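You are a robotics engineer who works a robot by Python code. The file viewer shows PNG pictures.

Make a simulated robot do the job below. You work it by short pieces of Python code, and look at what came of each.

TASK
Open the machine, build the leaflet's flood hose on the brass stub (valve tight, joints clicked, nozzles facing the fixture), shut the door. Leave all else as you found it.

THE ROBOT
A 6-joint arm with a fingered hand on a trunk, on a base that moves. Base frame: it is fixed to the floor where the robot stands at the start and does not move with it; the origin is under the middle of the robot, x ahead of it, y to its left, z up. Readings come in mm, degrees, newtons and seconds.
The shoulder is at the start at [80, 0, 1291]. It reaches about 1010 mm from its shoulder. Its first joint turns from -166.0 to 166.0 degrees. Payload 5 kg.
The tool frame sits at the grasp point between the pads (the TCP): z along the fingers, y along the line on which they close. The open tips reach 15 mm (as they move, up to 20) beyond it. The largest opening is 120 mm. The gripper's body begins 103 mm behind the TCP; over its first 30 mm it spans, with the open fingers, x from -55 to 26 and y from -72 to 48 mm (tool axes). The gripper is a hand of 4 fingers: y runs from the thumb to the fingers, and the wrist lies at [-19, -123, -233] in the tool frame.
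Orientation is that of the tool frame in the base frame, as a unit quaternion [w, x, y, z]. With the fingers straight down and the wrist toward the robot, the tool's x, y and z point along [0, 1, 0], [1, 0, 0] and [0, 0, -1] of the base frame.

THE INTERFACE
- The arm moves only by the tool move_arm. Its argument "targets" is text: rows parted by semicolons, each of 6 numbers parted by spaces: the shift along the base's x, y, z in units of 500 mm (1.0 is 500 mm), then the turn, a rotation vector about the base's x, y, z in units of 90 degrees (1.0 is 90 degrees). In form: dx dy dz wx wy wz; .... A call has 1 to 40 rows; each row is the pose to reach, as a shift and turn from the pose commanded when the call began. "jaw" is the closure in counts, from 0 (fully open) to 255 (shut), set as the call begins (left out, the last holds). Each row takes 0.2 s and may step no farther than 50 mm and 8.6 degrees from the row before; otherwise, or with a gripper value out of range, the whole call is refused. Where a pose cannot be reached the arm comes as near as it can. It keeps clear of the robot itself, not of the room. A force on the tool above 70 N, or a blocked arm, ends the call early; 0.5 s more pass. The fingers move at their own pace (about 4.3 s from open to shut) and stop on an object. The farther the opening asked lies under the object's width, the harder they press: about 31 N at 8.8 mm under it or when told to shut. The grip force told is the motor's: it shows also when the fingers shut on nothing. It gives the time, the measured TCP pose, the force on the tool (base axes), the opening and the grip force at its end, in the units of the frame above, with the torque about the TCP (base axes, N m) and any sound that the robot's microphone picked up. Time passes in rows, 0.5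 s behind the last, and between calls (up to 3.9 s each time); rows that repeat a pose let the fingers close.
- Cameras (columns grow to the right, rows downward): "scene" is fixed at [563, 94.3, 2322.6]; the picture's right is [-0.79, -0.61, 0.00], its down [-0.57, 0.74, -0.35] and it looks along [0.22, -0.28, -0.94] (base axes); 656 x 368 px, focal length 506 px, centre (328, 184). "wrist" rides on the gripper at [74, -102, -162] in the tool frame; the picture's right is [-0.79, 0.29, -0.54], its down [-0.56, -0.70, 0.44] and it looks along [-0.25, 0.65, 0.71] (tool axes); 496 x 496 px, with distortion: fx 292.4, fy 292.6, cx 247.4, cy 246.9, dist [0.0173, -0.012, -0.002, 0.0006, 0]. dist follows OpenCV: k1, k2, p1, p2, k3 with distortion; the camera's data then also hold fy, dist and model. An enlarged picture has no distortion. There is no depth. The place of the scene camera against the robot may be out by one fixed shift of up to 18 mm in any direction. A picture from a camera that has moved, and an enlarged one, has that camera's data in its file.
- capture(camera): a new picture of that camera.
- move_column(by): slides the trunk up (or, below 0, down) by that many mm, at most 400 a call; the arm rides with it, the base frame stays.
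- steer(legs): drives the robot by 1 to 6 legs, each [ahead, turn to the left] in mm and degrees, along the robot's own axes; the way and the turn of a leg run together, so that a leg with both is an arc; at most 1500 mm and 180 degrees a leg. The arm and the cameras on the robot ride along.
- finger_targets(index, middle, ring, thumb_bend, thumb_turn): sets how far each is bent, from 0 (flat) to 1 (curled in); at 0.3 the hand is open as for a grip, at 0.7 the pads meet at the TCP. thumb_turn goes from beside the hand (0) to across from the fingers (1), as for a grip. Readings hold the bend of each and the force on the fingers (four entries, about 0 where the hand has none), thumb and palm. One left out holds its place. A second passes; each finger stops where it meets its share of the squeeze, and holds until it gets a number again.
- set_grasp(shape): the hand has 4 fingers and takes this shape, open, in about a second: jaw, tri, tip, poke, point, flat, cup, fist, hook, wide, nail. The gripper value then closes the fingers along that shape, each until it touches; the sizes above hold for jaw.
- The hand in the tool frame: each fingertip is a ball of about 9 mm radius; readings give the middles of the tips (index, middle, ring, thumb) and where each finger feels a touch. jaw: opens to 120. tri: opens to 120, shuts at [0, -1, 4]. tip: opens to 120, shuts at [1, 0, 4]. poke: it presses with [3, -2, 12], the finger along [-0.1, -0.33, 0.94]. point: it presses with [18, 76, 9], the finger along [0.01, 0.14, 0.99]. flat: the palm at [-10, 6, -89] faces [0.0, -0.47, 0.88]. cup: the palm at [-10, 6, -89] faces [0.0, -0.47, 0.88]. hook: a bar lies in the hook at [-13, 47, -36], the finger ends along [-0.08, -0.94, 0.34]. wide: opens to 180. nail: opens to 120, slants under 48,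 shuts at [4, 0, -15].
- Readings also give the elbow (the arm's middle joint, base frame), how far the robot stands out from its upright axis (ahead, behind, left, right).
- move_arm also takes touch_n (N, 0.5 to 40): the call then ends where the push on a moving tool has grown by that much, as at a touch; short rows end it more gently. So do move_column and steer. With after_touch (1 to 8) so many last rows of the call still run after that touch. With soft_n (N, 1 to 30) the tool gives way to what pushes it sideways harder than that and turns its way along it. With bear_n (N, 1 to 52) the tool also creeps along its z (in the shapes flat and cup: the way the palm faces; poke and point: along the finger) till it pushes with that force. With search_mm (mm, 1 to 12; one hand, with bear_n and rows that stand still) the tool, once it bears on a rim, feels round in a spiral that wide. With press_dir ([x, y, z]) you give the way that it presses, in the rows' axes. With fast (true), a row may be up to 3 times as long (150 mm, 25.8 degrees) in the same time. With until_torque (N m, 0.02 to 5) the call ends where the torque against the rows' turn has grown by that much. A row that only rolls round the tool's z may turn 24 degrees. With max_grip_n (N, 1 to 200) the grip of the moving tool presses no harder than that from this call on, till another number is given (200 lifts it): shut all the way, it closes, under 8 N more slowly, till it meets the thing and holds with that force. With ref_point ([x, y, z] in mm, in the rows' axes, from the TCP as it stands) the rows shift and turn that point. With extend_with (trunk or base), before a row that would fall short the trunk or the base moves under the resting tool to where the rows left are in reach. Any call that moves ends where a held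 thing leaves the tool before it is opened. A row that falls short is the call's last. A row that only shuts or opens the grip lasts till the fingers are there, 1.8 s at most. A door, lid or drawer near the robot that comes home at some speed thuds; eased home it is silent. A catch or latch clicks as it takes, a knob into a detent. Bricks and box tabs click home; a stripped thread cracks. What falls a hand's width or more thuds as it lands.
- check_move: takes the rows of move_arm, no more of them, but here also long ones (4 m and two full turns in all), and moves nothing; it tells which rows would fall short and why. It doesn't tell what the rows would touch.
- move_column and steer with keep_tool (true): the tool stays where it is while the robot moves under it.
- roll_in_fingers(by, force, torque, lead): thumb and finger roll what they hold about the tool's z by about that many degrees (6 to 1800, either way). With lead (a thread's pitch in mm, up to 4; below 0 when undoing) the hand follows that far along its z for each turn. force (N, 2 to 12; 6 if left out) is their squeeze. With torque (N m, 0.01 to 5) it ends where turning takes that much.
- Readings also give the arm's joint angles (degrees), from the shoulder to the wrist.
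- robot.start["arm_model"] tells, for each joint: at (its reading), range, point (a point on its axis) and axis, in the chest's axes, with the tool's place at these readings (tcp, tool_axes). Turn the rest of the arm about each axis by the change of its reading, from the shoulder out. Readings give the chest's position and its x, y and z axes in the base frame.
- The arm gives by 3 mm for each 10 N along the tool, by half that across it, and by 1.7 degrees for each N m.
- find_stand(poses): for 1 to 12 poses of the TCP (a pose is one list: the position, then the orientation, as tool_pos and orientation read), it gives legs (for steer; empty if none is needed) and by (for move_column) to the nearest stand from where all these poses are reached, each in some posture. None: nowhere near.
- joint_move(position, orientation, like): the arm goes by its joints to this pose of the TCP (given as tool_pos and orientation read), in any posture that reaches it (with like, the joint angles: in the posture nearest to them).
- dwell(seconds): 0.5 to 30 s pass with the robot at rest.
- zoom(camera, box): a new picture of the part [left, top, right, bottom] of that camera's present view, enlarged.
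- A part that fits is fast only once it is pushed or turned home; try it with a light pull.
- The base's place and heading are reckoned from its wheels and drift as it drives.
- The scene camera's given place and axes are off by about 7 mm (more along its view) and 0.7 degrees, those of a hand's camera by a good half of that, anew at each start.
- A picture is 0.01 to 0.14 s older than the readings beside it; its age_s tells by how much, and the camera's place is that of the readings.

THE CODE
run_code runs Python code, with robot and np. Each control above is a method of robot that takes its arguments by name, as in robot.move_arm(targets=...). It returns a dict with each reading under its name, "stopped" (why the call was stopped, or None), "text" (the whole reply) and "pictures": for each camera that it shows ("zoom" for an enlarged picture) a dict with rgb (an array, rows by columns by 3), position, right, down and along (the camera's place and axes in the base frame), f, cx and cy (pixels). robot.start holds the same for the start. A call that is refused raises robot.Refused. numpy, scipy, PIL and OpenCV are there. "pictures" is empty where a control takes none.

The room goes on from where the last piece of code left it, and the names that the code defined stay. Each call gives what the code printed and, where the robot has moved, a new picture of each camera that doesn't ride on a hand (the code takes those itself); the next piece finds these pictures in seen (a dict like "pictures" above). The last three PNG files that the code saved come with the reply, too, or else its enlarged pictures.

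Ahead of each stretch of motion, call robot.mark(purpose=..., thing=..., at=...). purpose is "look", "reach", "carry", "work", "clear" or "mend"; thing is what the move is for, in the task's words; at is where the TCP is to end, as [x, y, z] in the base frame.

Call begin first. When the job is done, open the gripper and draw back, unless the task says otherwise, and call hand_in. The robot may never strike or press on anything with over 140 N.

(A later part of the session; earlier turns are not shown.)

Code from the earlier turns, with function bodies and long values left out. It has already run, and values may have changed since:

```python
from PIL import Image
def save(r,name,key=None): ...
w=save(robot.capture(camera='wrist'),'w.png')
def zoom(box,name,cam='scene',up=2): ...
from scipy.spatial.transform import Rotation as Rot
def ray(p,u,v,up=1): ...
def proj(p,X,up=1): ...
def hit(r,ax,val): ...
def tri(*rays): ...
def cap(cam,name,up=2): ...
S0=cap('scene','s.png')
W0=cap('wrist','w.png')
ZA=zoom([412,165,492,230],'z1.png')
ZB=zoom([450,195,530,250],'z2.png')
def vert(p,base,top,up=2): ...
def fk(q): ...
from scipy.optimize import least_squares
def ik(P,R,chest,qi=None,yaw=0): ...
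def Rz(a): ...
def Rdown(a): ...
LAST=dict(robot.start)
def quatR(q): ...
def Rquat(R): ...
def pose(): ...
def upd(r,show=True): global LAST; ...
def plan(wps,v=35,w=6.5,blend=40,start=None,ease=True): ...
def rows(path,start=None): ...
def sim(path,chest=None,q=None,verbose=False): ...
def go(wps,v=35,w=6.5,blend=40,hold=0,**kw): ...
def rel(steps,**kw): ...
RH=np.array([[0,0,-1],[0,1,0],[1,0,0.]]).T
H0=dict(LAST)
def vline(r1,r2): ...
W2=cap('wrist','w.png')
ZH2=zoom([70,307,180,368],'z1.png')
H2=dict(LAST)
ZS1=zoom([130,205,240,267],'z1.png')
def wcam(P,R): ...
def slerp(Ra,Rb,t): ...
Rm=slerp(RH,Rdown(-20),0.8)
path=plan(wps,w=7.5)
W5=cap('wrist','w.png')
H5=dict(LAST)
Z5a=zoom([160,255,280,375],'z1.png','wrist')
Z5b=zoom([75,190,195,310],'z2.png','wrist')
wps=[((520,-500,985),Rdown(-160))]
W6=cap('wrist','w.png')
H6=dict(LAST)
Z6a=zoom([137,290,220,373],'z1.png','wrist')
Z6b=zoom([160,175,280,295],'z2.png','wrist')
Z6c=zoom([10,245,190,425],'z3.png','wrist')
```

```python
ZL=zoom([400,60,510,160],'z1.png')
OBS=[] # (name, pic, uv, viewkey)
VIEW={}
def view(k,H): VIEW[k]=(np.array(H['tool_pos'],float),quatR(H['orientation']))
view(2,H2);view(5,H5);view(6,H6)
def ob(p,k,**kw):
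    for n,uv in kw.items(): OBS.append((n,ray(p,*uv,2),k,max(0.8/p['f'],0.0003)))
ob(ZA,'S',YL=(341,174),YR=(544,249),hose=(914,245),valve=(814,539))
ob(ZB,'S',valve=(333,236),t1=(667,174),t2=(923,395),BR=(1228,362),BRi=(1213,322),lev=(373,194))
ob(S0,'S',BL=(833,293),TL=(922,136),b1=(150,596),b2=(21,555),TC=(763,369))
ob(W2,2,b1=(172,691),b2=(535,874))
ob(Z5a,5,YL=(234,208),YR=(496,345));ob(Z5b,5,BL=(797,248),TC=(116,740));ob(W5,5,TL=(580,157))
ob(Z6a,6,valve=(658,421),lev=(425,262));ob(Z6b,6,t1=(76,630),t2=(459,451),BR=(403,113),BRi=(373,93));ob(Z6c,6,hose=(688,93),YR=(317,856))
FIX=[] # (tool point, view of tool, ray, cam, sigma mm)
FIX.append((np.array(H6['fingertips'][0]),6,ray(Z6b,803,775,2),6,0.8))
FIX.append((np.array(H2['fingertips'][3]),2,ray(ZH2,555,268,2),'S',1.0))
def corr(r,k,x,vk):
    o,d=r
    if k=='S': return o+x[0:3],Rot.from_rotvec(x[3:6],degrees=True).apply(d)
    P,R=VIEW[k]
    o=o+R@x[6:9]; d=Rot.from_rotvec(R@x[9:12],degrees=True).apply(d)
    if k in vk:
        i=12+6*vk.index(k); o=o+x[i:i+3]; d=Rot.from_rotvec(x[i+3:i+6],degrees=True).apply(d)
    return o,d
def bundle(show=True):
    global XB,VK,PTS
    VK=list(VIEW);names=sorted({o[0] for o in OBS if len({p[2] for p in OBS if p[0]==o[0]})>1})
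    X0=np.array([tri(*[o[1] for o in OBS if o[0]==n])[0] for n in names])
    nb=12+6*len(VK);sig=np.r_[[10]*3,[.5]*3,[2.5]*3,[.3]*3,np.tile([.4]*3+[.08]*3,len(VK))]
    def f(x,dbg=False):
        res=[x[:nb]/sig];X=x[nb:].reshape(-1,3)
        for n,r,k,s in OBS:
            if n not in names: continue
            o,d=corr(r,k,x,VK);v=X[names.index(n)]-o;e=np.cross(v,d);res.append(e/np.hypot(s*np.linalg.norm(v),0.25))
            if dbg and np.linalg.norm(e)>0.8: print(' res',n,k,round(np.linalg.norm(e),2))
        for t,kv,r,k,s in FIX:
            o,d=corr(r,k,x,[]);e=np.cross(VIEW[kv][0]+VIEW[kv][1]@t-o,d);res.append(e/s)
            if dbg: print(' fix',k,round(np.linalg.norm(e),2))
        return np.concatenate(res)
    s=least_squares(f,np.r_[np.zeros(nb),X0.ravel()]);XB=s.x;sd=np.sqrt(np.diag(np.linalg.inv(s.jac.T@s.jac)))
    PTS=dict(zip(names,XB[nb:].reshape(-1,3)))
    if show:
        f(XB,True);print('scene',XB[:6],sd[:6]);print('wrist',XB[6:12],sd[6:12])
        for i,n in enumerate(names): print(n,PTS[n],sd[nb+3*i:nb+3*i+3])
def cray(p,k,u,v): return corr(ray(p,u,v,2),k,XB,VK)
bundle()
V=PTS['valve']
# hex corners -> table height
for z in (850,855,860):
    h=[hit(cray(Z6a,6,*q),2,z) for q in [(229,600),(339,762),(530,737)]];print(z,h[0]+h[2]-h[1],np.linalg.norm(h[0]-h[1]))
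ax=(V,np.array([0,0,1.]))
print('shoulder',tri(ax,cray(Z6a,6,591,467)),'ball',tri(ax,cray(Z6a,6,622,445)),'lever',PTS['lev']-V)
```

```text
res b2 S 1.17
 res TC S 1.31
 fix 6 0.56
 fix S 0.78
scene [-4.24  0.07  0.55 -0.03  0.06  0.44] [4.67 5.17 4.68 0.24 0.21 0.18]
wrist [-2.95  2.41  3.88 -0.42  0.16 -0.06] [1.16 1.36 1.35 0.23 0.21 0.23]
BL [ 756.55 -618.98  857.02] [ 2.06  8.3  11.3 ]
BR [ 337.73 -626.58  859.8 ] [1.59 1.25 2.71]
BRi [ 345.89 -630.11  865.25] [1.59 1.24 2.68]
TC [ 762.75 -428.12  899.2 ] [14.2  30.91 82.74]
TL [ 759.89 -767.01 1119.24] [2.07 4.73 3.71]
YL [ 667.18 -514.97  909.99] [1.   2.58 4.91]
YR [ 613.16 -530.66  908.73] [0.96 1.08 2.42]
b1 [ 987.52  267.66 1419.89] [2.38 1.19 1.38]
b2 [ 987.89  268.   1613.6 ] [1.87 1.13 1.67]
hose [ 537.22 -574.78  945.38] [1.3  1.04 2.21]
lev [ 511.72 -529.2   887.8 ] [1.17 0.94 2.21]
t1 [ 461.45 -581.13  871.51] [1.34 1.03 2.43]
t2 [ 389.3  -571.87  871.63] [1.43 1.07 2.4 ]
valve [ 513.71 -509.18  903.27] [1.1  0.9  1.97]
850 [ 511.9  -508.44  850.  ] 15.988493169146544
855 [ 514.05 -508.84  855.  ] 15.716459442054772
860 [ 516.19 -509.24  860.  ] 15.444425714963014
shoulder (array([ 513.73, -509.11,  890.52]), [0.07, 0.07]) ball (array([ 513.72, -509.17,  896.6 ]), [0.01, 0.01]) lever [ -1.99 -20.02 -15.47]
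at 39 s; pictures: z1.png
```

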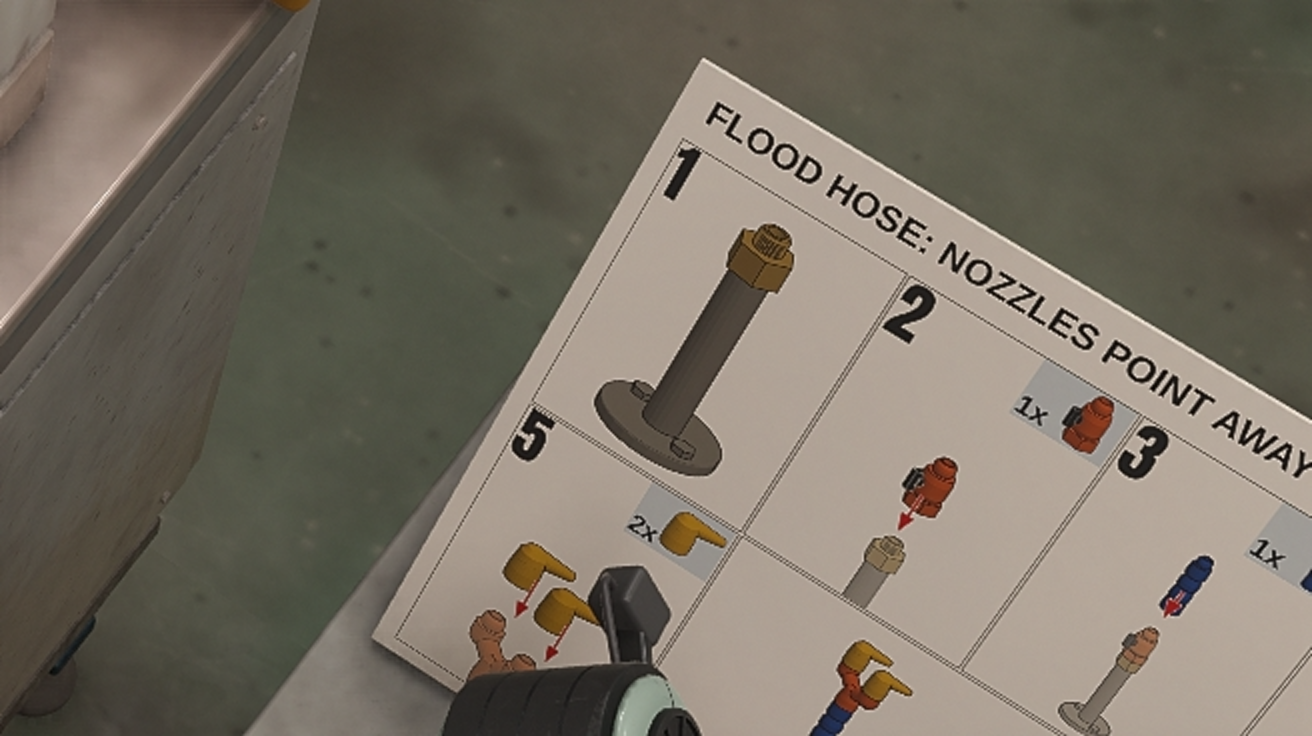

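```python
ob(ZL,'S',TL=(702,58),BL=(372,637),BLi=(396,635)); ob(Z5b,5,BLi=(847,254))
robot.mark(purpose='reach',thing='valve',at=[513.7,-509.2,887])
go([((513.7,-509,930),Rdown(-160)),((513.7,-509,887),Rdown(-160))],v=20,blend=20,jaw=155)
H7=dict(LAST);view(7,H7)
W7=cap('wrist','w.png'); Z7a=zoom([185,240,305,360],'z1.png','wrist'); Z7s=zoom([415,180,525,242],'z2.png')
```

```text
t: 40.9 | tool_pos: [512.5, -508.8, 886.7] | orientation: [-0.001, 0.819, -0.573, 0.0] | ft_force: [-0.7, -1.0, 0.4] | ft_torque: [0.06, 0.02, 0.0] | grip_width: 45.8 | gripper_force: 0.0 | bend: [0.54, 0.93, 0.95, 0.55, 1.0] | finger forces: [0.0, 0.0, 0.1, 0.0, 0.0, 0.0] | fingertips: [[0.0, 31.6, 5.2], [-12.2, -4.6, -53.8], [-33.7, -8.5, -65.2], [0.2, -34.1, 2.5]] | joint angles: [57.9, 22.4, 0.0, 62.9, -36.0, -93.4, 102.4] | elbow: [442.9, -164.2, 1184.8] | joints allow a turn about the tool's z of: [40.0, -200.0] | robot x, y, heading: [260.8, 0.6, -0.2] | chest position: [262.0, -3.1, 1547.3]
at 41 s; pictures: scene, w.png, z1.png, z2.png
```

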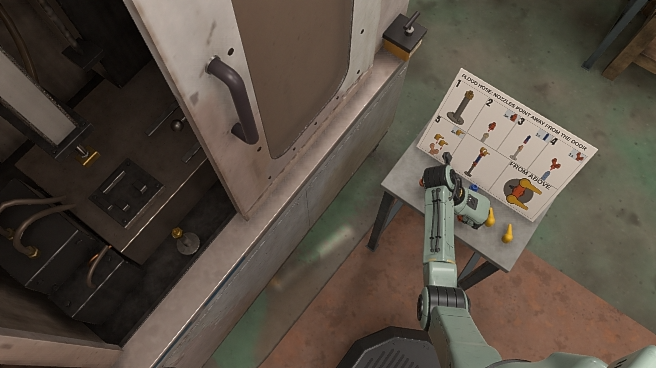

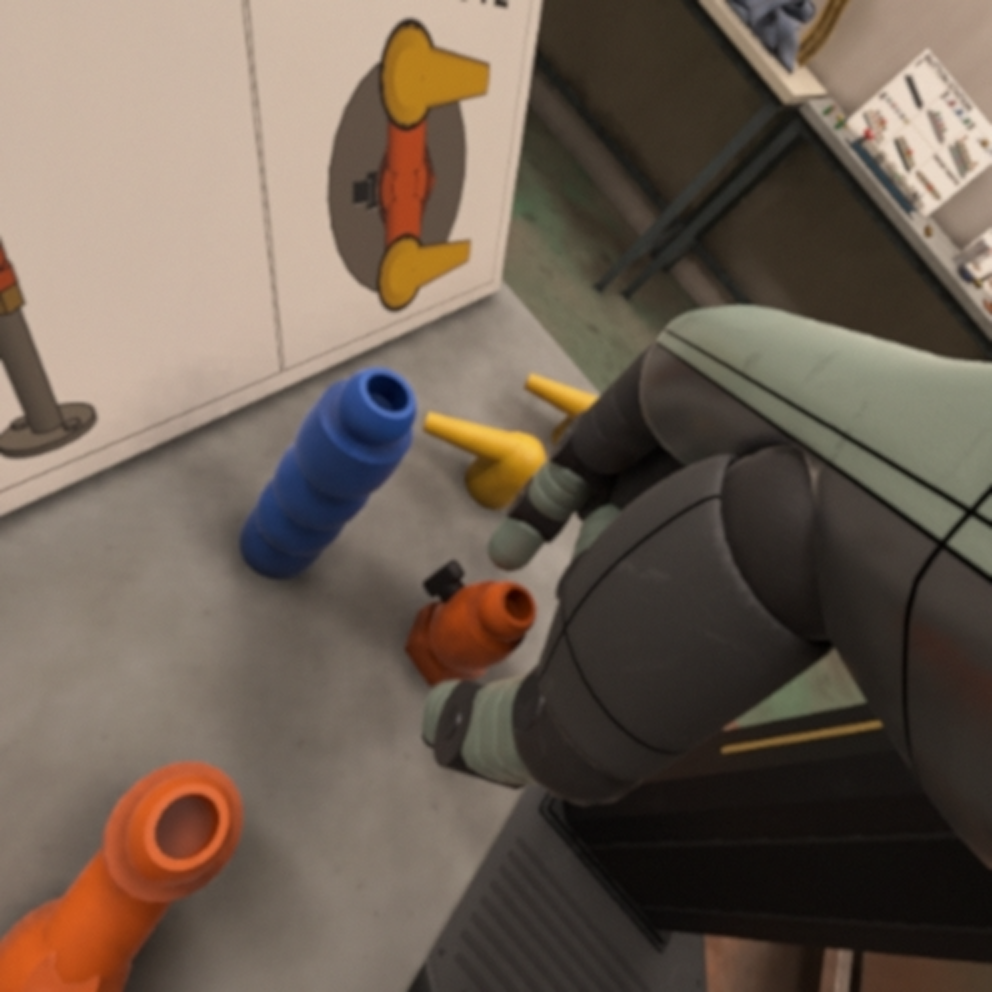

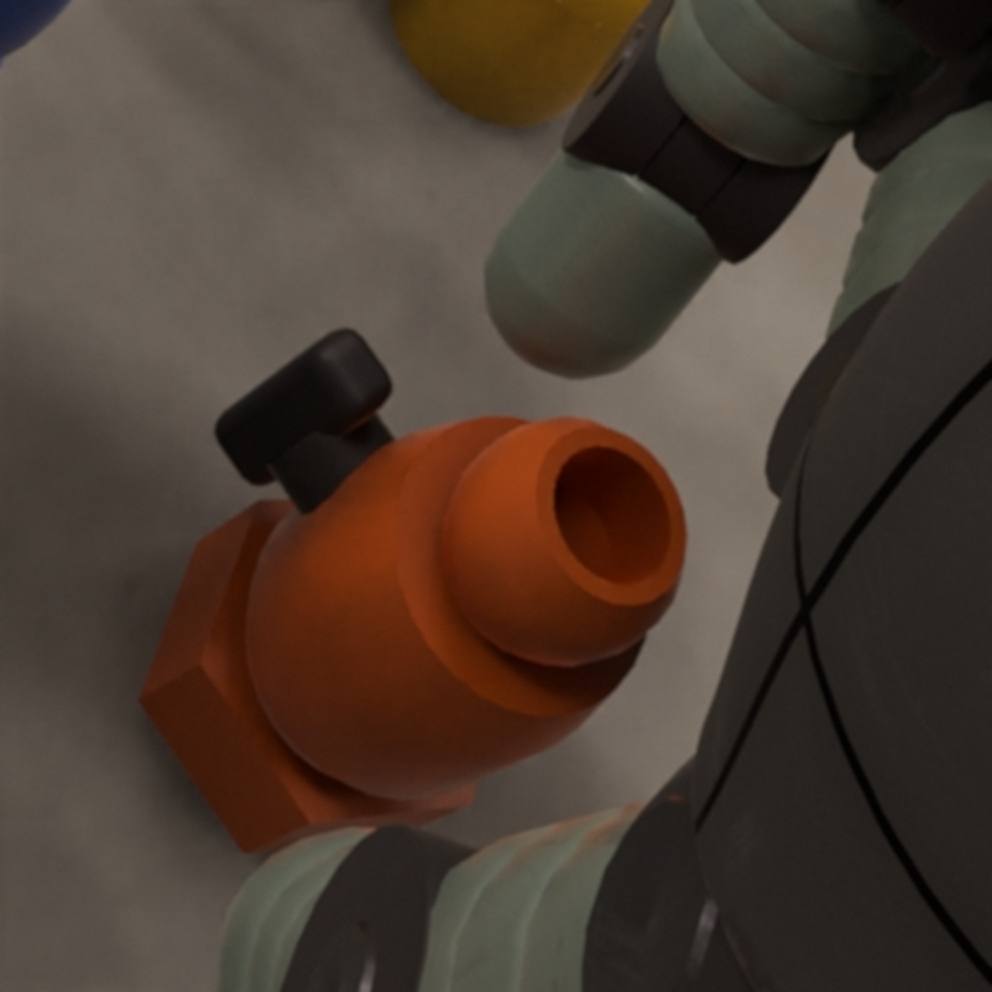

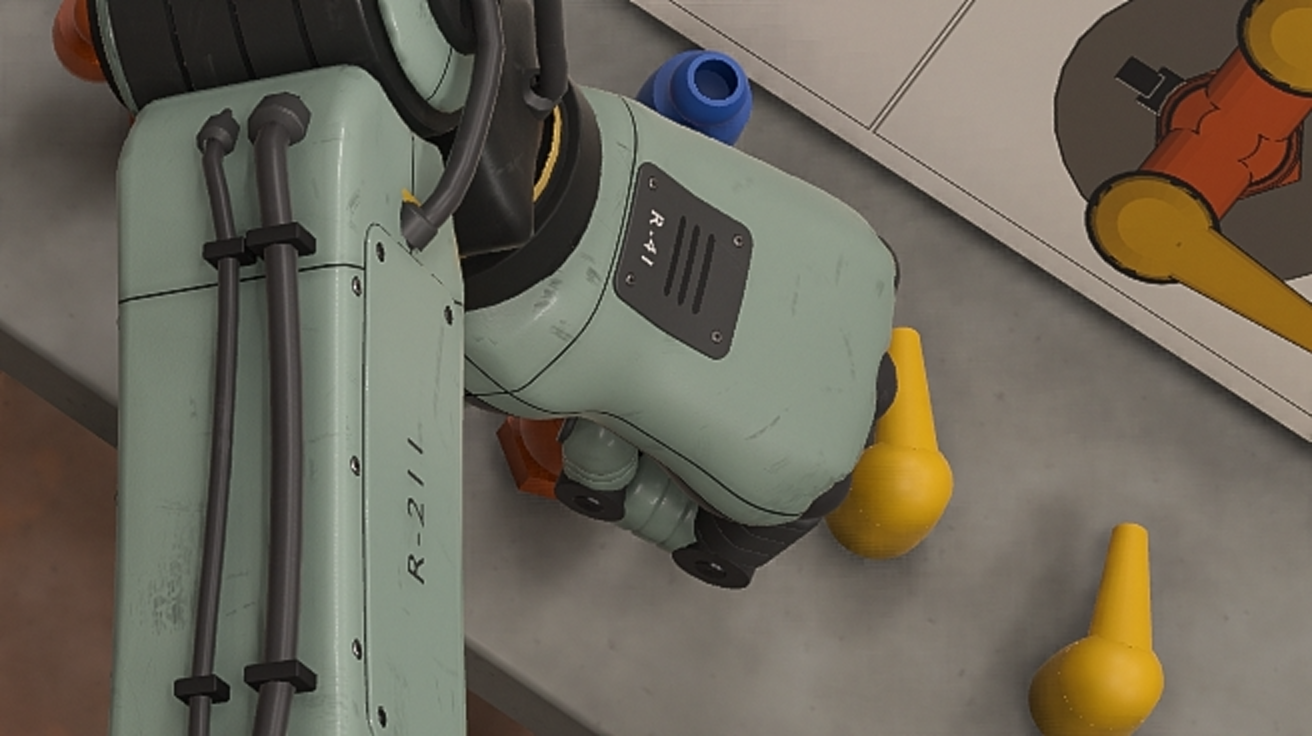

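```python
ob(Z7a,7,valve=(612,514),lev=(349,378)); ob(W7,7,hose=(386,393),YR=(187,826),t1=(428,423),t2=(529,382),BR=(499,290))
FIX.append((np.array(H7['fingertips'][0]),7,ray(Z7a,576,287,2),7,0.8))
bundle()
P,R=pose();print(R.T@(PTS['valve']-P))
Z7b=zoom([160,120,290,250],'z1.png','wrist'); Z7c=zoom([100,170,230,300],'z2.png','wrist'); Z7d=zoom([0,366,130,496],'z3.png','wrist')
```

```text
res TL S 1.1
 res b2 S 1.06
 res TC S 1.06
 fix 6 0.29
 fix S 0.8
 fix 7 0.78
scene [-5.45 -1.62  1.8   0.07  0.02  0.43] [3.98 4.93 4.27 0.23 0.18 0.17]
wrist [-3.69  2.64  4.01 -0.35  0.27 -0.  ] [0.92 1.16 1.14 0.2  0.17 0.21]
BL [ 755.88 -617.02  858.61] [1.23 3.44 5.47]
BLi [ 747.44 -622.69  861.61] [1.2  3.39 5.29]
BR [ 337.31 -626.32  858.52] [1.51 0.99 2.16]
BRi [ 345.52 -629.79  864.12] [1.51 1.   2.18]
TC [ 762.52 -427.68  899.55] [13.67 29.13 78.4 ]
TL [ 758.93 -767.8  1118.19] [1.61 2.66 3.17]
YL [ 666.98 -514.4   909.87] [0.92 2.27 4.29]
YR [ 612.93 -530.58  907.57] [0.89 0.82 1.91]
b1 [ 987.81  267.67 1420.14] [2.35 1.14 1.28]
b2 [ 988.3   267.8  1613.76] [1.81 1.1  1.6 ]
hose [ 536.9  -574.63  944.44] [1.2  0.79 1.65]
lev [ 511.39 -528.95  885.99] [1.11 0.67 1.68]
t1 [ 461.17 -580.77  870.41] [1.28 0.75 1.93]
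t2 [ 388.96 -571.49  870.4 ] [1.36 0.82 1.91]
valve [ 513.47 -508.93  902.33] [1.04 0.65 1.52]
[  0.43  -0.89 -15.62]
at 41 s; pictures: z1.png, z2.png, z3.png
```

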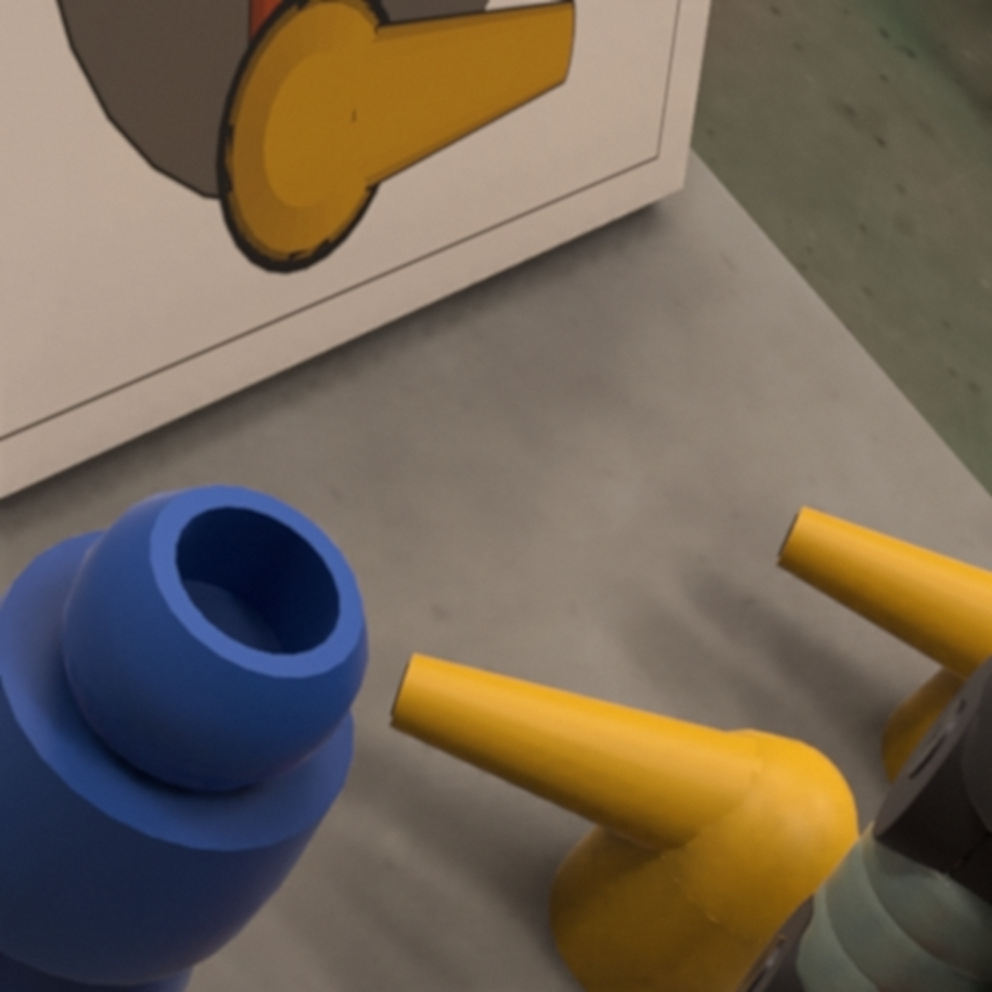

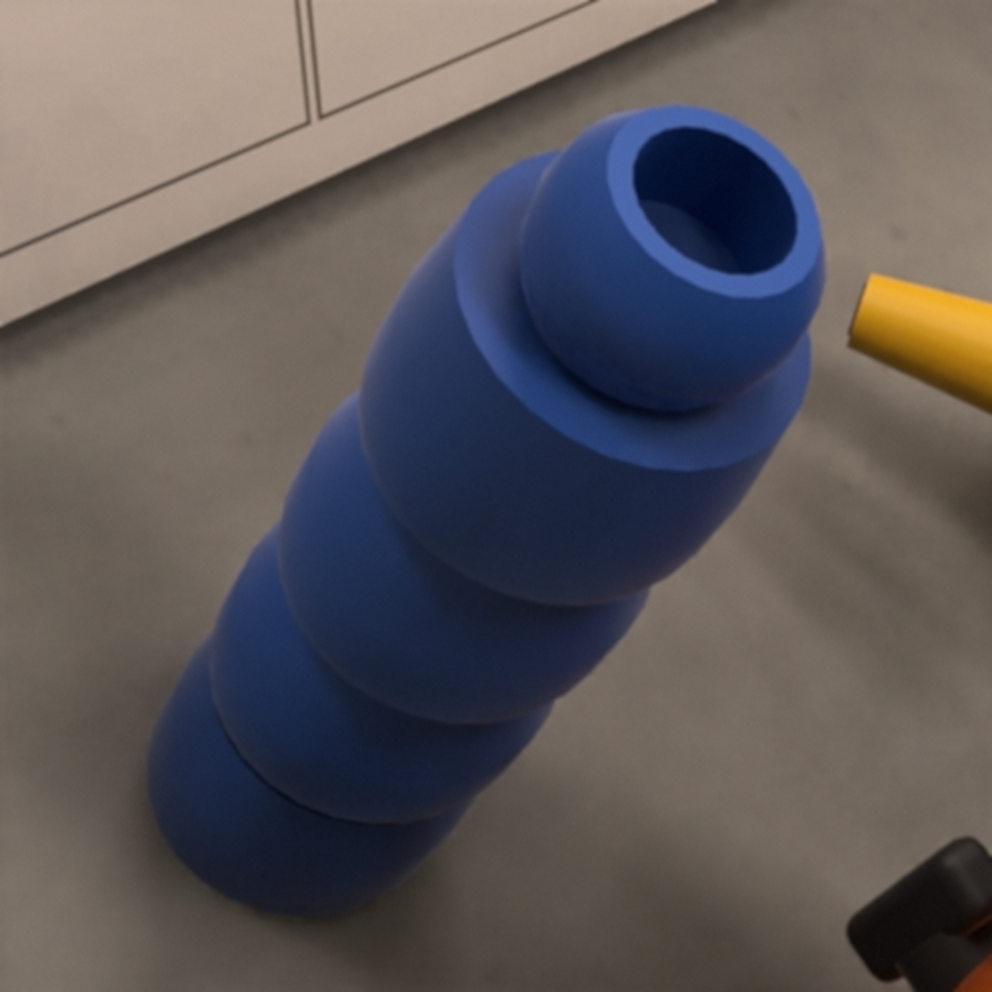

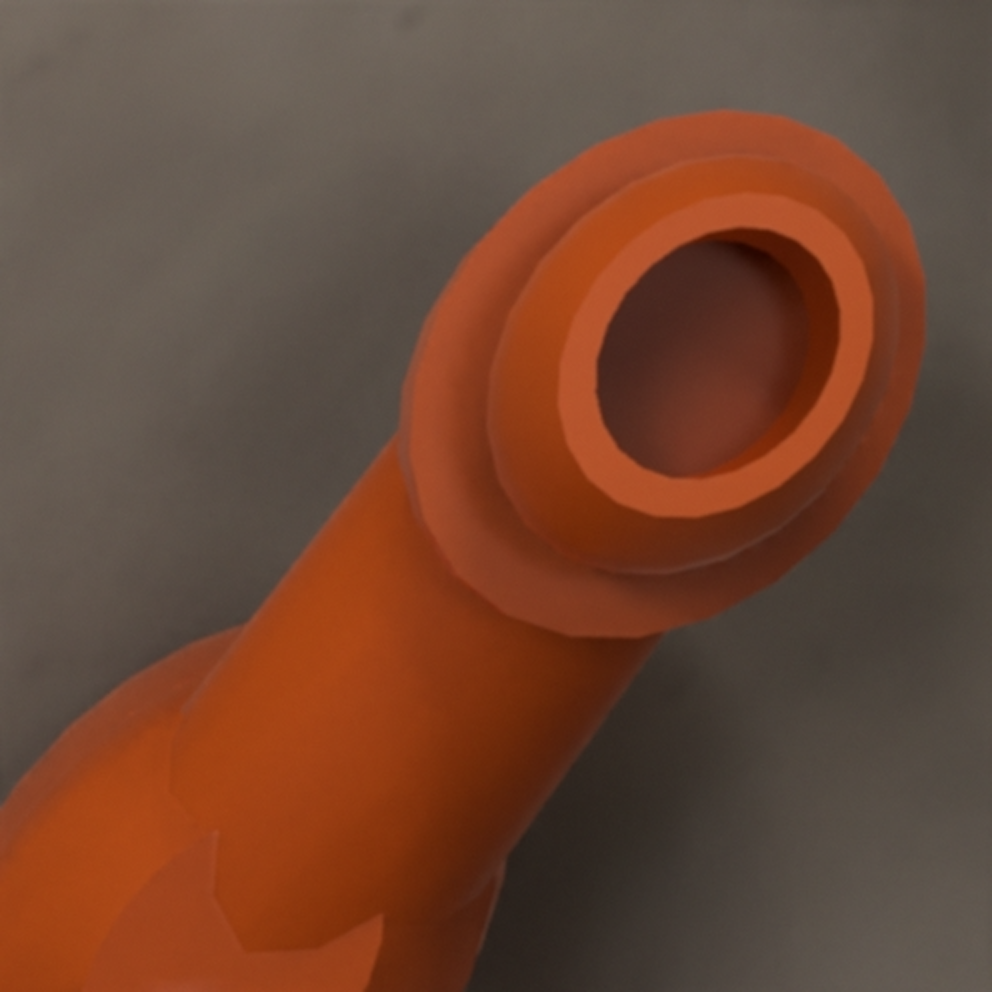

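```python
ob(Z7b,7,hose=(258,580),t1=(402,690),t2=(790,536),BR=(683,188),BRi=(657,157)); ob(Z7d,7,YR=(718,353))
robot.mark(purpose='reach',thing='valve',at=[513,-509,886])
rel([(0,0,0)],jaw=255,max_grip_n=15)
Z8=zoom([185,240,305,360],'z1.png','wrist')
```

```text
t: 42.8 | tool_pos: [512.6, -508.9, 886.8] | orientation: [-0.002, 0.819, -0.573, 0.001] | ft_force: [0.2, 0.1, 0.1] | mean force: [0.05, 0.08, 0.1] | ft_torque: [0.01, 0.04, 0.0] | grip_width: 20.2 | gripper_force: 14.8 | bend: [0.64, 0.97, 0.99, 0.62, 1.0] | finger forces: [13.7, 0.1, 0.1, 0.0, 13.7, 0.1] | fingertips: [[3.3, 17.0, 5.3], [-11.4, -3.8, -64.6], [-33.8, -7.8, -73.3], [-0.5, -20.2, 2.6]] | touch: [[2.6, 11.7, 5.0], -, -, [0.0, -13.6, 3.4]] | joint angles: [57.9, 22.3, 0.0, 63.0, -36.0, -93.4, 102.4] | elbow: [442.9, -164.2, 1184.8] | joints allow a turn about the tool's z of: [40.0, -200.0] | robot x, y, heading: [260.8, 0.6, -0.2] | chest position: [261.9, -3.2, 1547.3]
at 43 s; pictures: scene, z1.png
```

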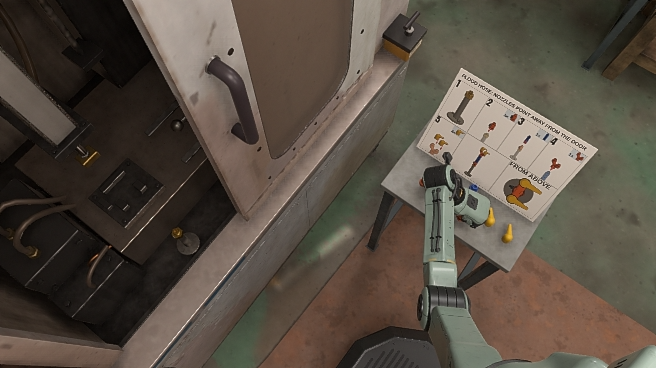

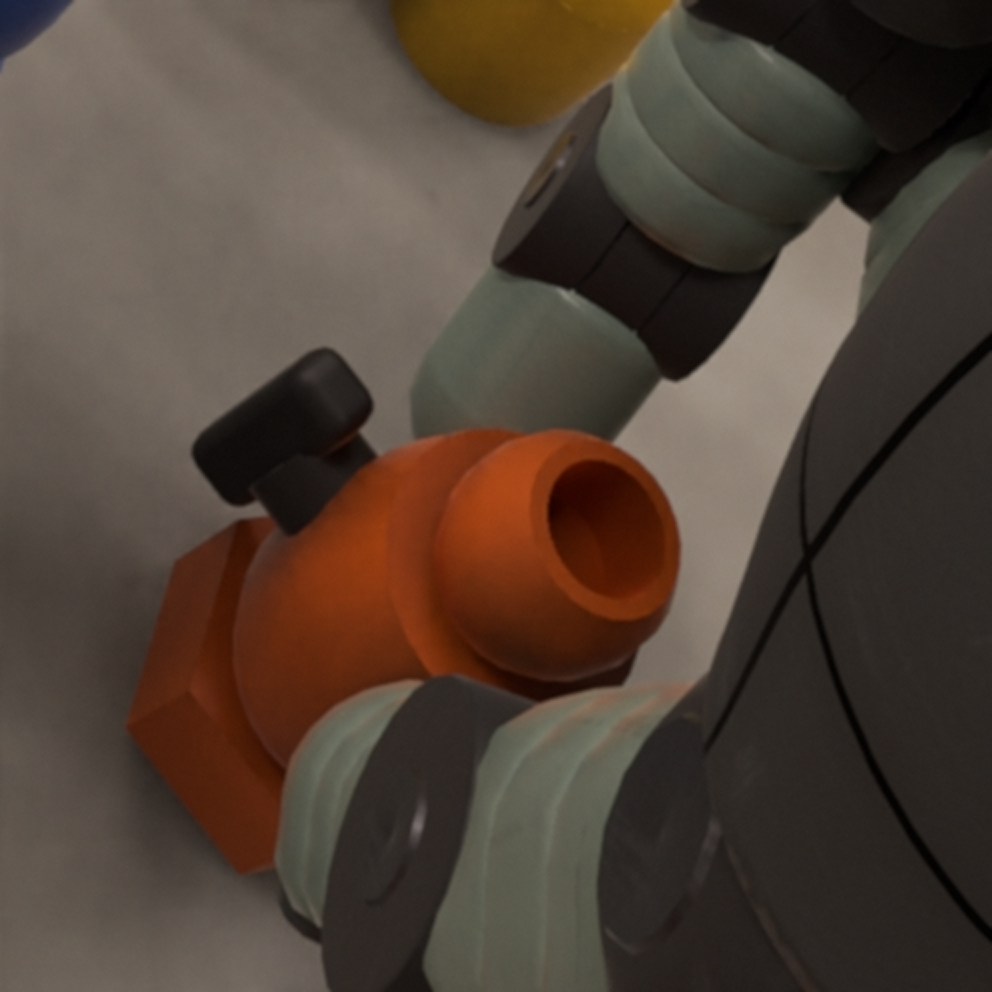

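```python
robot.mark(purpose='carry',thing='valve',at=[1088,60,1080])
wps=[((513,-505,960),Rdown(-160)),((660,-340,1080),Rdown(-90)),((800,-60,1125),Rdown(-20)),((920,40,1125),Rdown(5))]
path=plan(wps,w=7.5);sim(path)
print(proj(wcam(*path[-1]),[1088,60,1045]))
go(wps,w=7.5)
H9=dict(LAST);view(9,H9)
W9=cap('wrist','w.png')
def zat(X,name,half=50,cam='wrist'):
    if cam=='wrist':
        u,v=proj(wcam(*pose()),X); u=np.clip(u,half,496-half);v=np.clip(v,half,496-half)
        return zoom([int(u-half),int(v-half),int(u+half),int(v+half)],name,'wrist')
    u,v=proj(S0,X); return zoom([int(u-55),int(v-31),int(u+55),int(v+31)],name)
Z9a=zat([1088,60,1025],'z1.png',55); Z9v=zoom([185,240,305,360],'z2.png','wrist')
```

```text
n 28 maxerr 0.0 qmin [  -2.    0.    0.   66.  -38. -105.   -3.] qmax [ 58.  22.   0. 132.   2. -92. 101.]
[248.5  211.96]
t: 48.9 | tool_pos: [920.6, 40.2, 1125.1] | orientation: [0.0, 0.676, 0.737, 0.002] | ft_force: [0.8, -0.5, -0.3] | ft_torque: [-0.01, 0.0, 0.01] | grip_width: 18.9 | gripper_force: 14.9 | bend: [0.64, 1.0, 1.0, 0.62, 1.0] | finger forces: [13.3, 0.1, 0.0, 0.0, 13.5, 0.0] | fingertips: [[1.5, 17.0, 5.2], [-11.0, -3.6, -70.1], [-32.5, -5.1, -77.8], [1.2, -20.6, 2.4]] | touch: [[2.1, 10.5, 5.3], -, -, [1.0, -14.4, 4.1]] | joint angles: [-1.7, 18.8, 0.0, 110.0, 2.1, -91.7, -2.5] | elbow: [511.1, -0.4, 1170.9] | joints allow a turn about the tool's z of: [80.0, -80.0] | robot x, y, heading: [260.8, 0.6, -0.2] | chest position: [261.9, -2.9, 1547.3]
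at 49 s; pictures: scene, w.png, z1.png, z2.png
```

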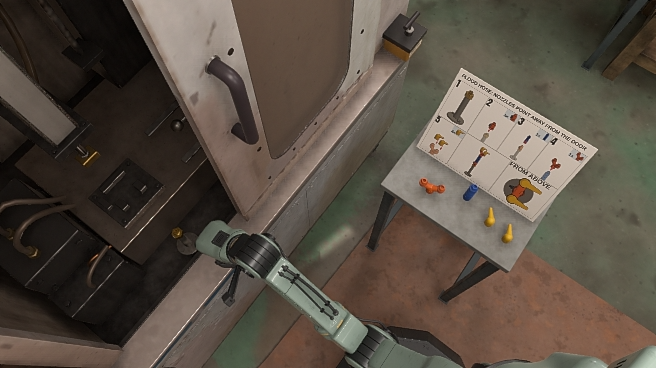

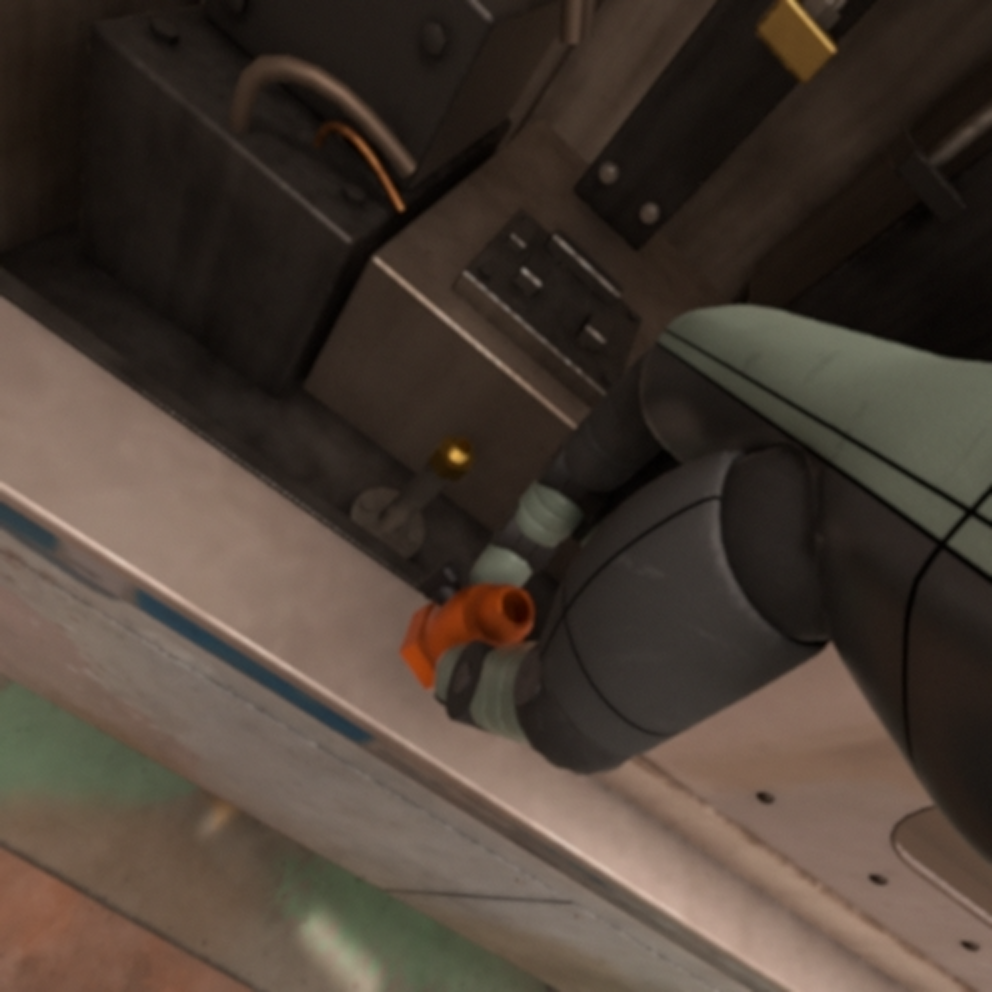

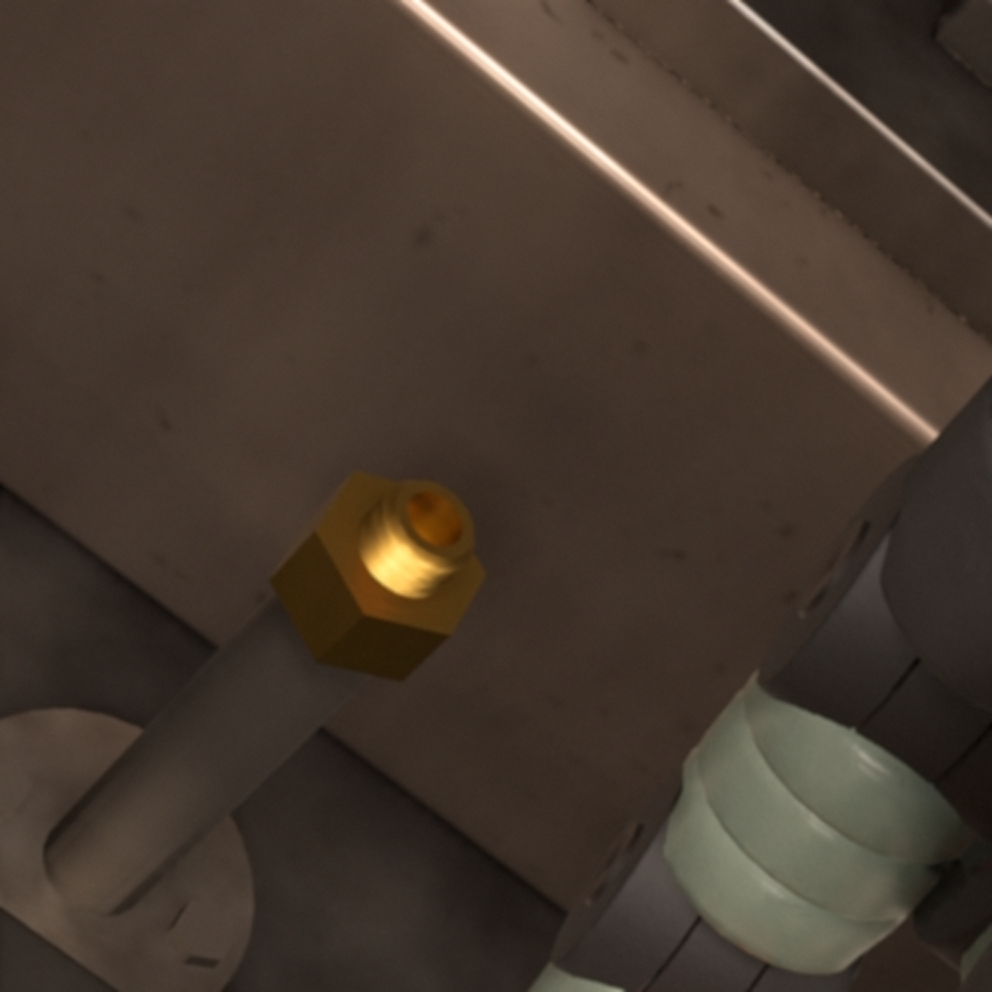

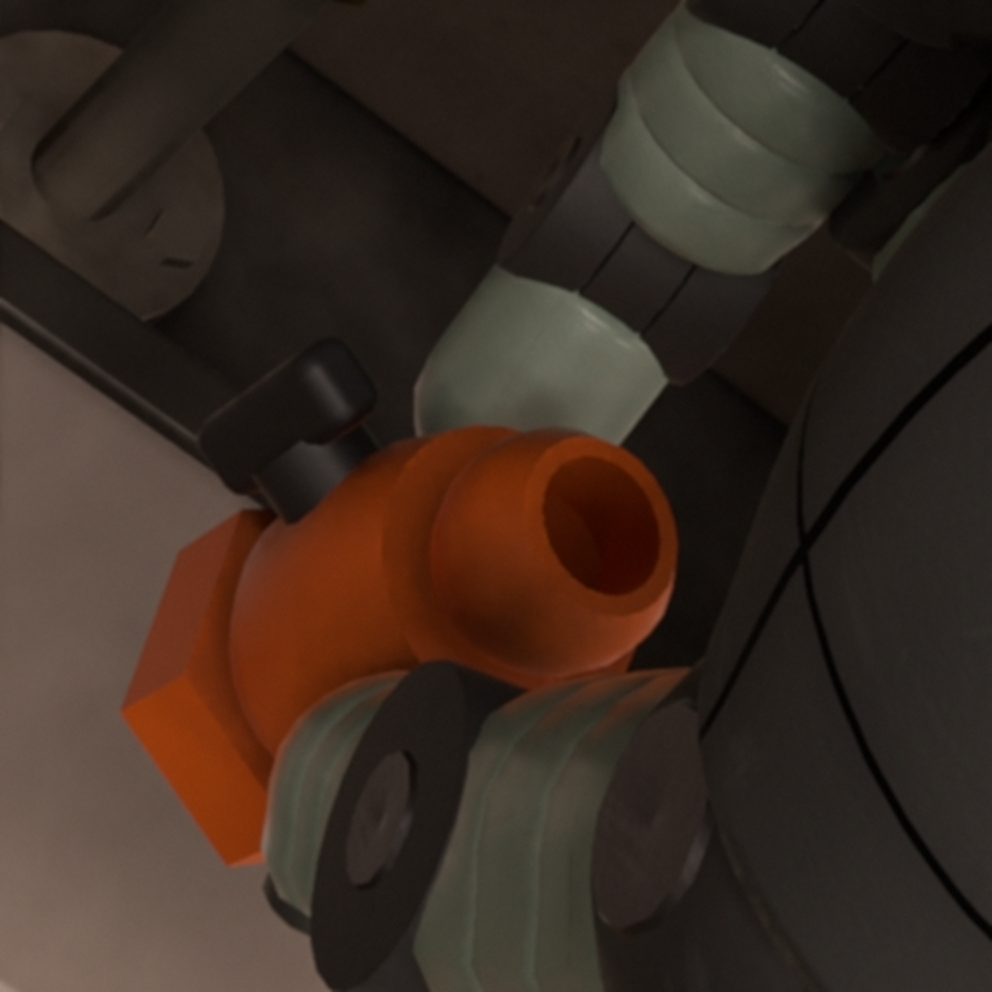

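```python
ob(ZS1,'S',stub=(548,315),h1=(611,370),h2=(546,395),h4=(625,303),h5=(576,264))
ob(Z9a,9,stub=(434,518),h1=(362,615),h2=(314,530),h4=(449,634),h5=(486,574))
bundle()
Z9b=zoom([180,80,330,230],'z1.png','wrist'); ZS3=zoom([70,150,200,260],'z2.png')
def bright(n,g=2.2):
    im=np.asarray(Image.open(n)).astype(float);Image.fromarray((255*(im/255)**(1/g)).astype(np.uint8)).save(n)
bright('z1.png',1.7);bright('z2.png',1.7)
def intool(p,k,u,v,z):
    o,d=cray(p,k,u,v);P,R=VIEW[k];return hit((R.T@(o-P),R.T@d),2,z)
def tray(p,H,u,v):
    o,d=ray(p,u,v,2);P,R=np.array(H['tool_pos']),quatR(H['orientation'])
    return R.T@(o-P)+XB[6:9],Rot.from_rotvec(XB[9:12],degrees=True).apply(R.T@d)
for p,H in [(W2,H2),(W5,H5),(W6,H6),(W7,H7),(W9,H9)]: print(tray(p,H,496,496))
print(hit(tray(Z9v,H9,602,526),2,-15.5))
```

```text
res TL S 1.12
 res b2 S 1.05
 res TC S 0.96
 res t1 7 0.9
 fix 6 0.29
 fix S 0.89
 fix 7 0.73
scene [-5.86 -3.26  3.34  0.15  0.02  0.47] [3.8  3.61 2.98 0.15 0.17 0.15]
wrist [-3.69  2.66  4.   -0.34  0.26 -0.  ] [0.88 1.13 1.13 0.18 0.16 0.21]
BL [ 755.81 -616.44  859.02] [1.2  3.22 5.38]
BLi [ 747.38 -622.13  861.99] [1.18 3.18 5.21]
BR [ 337.26 -626.35  858.41] [1.47 0.94 2.02]
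BRi [ 345.37 -629.91  863.72] [1.46 0.93 2.  ]
TC [ 762.67 -427.88  898.53] [13.68 29.12 78.49]
TL [ 759.08 -767.92 1117.95] [1.57 2.62 3.07]
YL [ 666.96 -514.18  909.91] [0.9  2.2  4.21]
YR [ 612.85 -530.53  907.33] [0.87 0.76 1.74]
b1 [ 988.11  267.74 1420.21] [2.29 1.13 1.25]
b2 [ 988.64  267.82 1614.08] [1.71 1.09 1.5 ]
h1 [1088.7    61.46  991.65] [3.15 1.13 4.13]
h2 [1096.3    74.78  991.65] [3.2  1.09 4.1 ]
h4 [1097.55   48.28  990.98] [3.12 1.2  4.03]
h5 [1112.81   48.35  991.08] [3.16 1.22 3.93]
hose [ 536.97 -574.45  944.78] [1.17 0.74 1.5 ]
lev [ 511.33 -528.89  885.82] [1.06 0.65 1.61]
stub [1105.46   61.47 1000.73] [3.1  1.14 3.81]
t1 [ 460.97 -580.86  869.77] [1.23 0.71 1.76]
t2 [ 388.7  -571.55  869.73] [1.3  0.77 1.78]
valve [ 513.39 -508.85  902.18] [1.   0.63 1.46]
(array([  69.86,  -98.03, -156.78]), array([-0.25,  0.65,  0.71]))
(array([  70.43,  -99.22, -158.35]), array([-0.25,  0.66,  0.71]))
(array([  71.46,  -99.67, -158.37]), array([-0.25,  0.66,  0.71]))
(array([  70.91,  -99.02, -157.42]), array([-0.25,  0.66,  0.71]))
(array([  70.89,  -96.24, -159.6 ]), array([-0.25,  0.65,  0.71]))
[ -0.44   1.38 -15.5 ]
at 49 s; pictures: z1.png, z2.png
```

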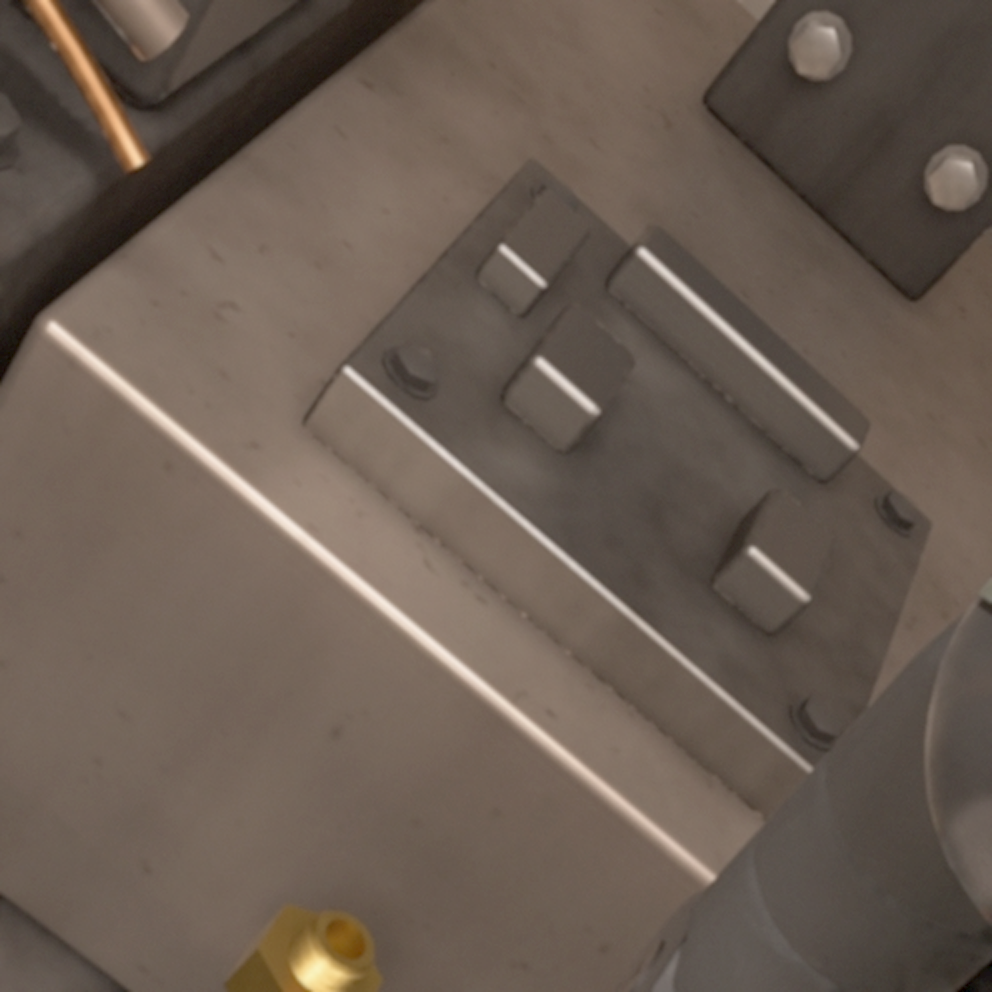

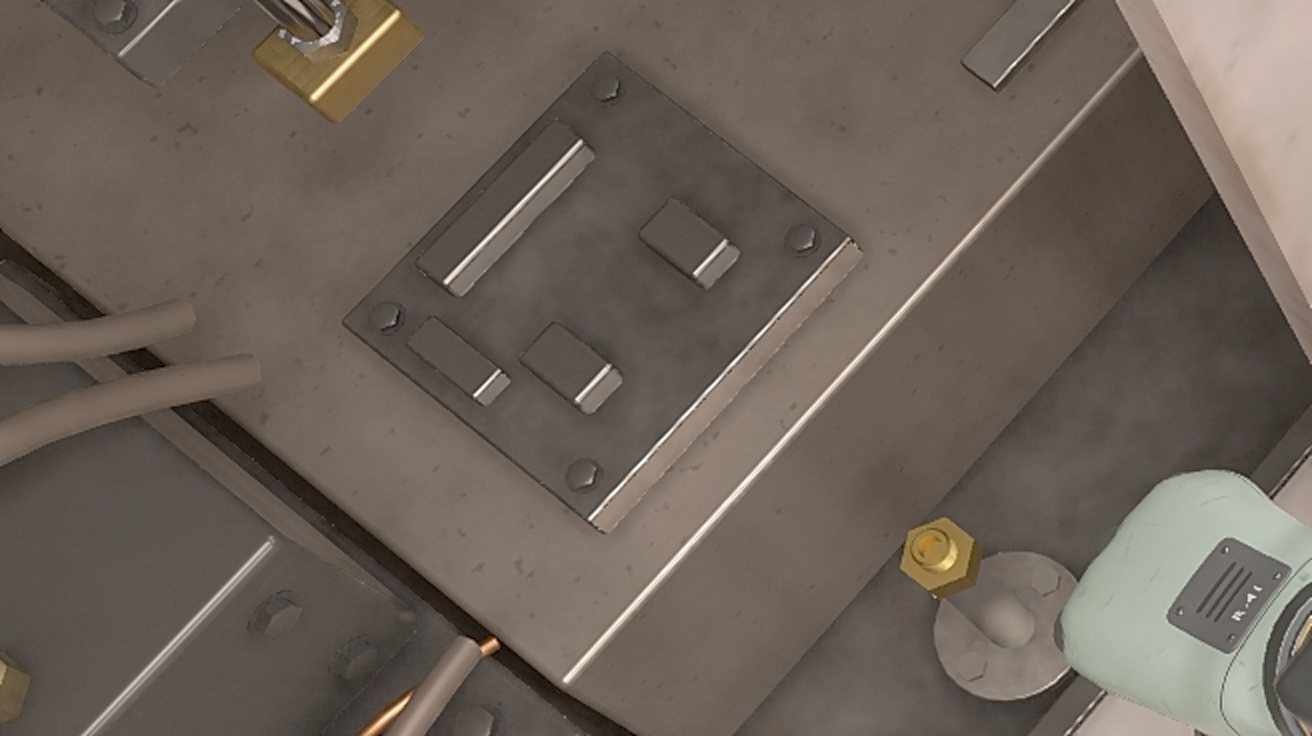

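```python
r=robot.capture(camera='wrist');print({k:v for k,v in r.items() if k!='pictures'})
P,R=pose()
for p in (W9,Z9a,Z9v,Z9b,r['pictures']['wrist']): print(p['position'],R.T@(p['position']-P),np.round(R.T@p['along'],4).tolist(),p['age_s'])
for ps,H in [((W7,Z7a,Z7b,Z7d,Z8),H7),((W6,Z6a),H6),((W5,Z5a),H5),((W2,),H2),((W0,w),H0)]:
    P,R=np.array(H['tool_pos']),quatR(H['orientation'])
    for p in ps: print(p['position'],R.T@(p['position']-P),np.round(R.T@p['along'],4).tolist(),np.round(R.T@p['right'],4).tolist())
```

```text
{'stopped': None, 'text': 'taken', 'taken': ''}
[ 815.2  105.5 1288.6] [  74.58  -98.9  -163.59] [-0.2538, 0.6504, 0.7159] 0.038
[ 815.2  105.5 1288.6] [  74.58  -98.9  -163.59] [-0.2538, 0.6504, 0.7159] 0.038
[ 815.2  105.5 1288.6] [  74.58  -98.9  -163.59] [-0.2538, 0.6504, 0.7159] 0.038
[ 815.2  105.5 1288.6] [  74.58  -98.9  -163.59] [-0.2538, 0.6504, 0.7159] 0.038
[ 815.2  105.5 1288.6] [  74.58  -98.9  -163.59] [-0.2538, 0.6504, 0.7159] 0.038
[ 633.4 -544.3 1048.2] [  74.6  -101.67 -161.42] [-0.2515, 0.6527, 0.7146] [-0.7913, 0.2865, -0.5403]
[ 633.4 -544.3 1048.2] [  74.6  -101.67 -161.42] [-0.2515, 0.6527, 0.7146] [-0.7913, 0.2865, -0.5403]
[ 633.4 -544.3 1048.2] [  74.6  -101.67 -161.42] [-0.2515, 0.6527, 0.7146] [-0.7913, 0.2865, -0.5403]
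[ 633.4 -544.3 1048.2] [  74.6  -101.67 -161.42] [-0.2515, 0.6527, 0.7146] [-0.7913, 0.2865, -0.5403]
[ 633.4 -544.3 1048.4] [  74.6  -101.67 -161.62] [-0.2513, 0.6521, 0.7152] [-0.7913, 0.2871, -0.5399]
[ 641.4 -534.1 1147.8] [  75.16 -102.32 -162.36] [-0.2523, 0.6534, 0.7138] [-0.7907, 0.2858, -0.5413]
[ 641.4 -534.1 1147.8] [  75.16 -102.32 -162.36] [-0.2523, 0.6534, 0.7138] [-0.7907, 0.2858, -0.5413]
[ 696.9 -279.3 1293.2] [  74.13 -101.88 -162.35] [-0.2506, 0.6528, 0.7149] [-0.7913, 0.2873, -0.5397]
[ 696.8 -279.3 1293.2] [  74.03 -101.89 -162.35] [-0.2504, 0.6527, 0.715] [-0.7913, 0.2875, -0.5395]
[ 702.2  202.1 1416.1] [  73.56 -100.69 -160.77] [-0.2533, 0.6525, 0.7142] [-0.7887, 0.2882, -0.543]
[ 493.8   32.4 1141.5] [  74.5 -100.6 -162.5] [-0.251, 0.6536, 0.7139] [-0.7891, 0.2889, -0.542]
[ 493.8   32.4 1141.5] [  74.5 -100.6 -162.5] [-0.251, 0.6536, 0.7139] [-0.7891, 0.2889, -0.542]
at 49 s; pictures: none, as the robot has not moved
```

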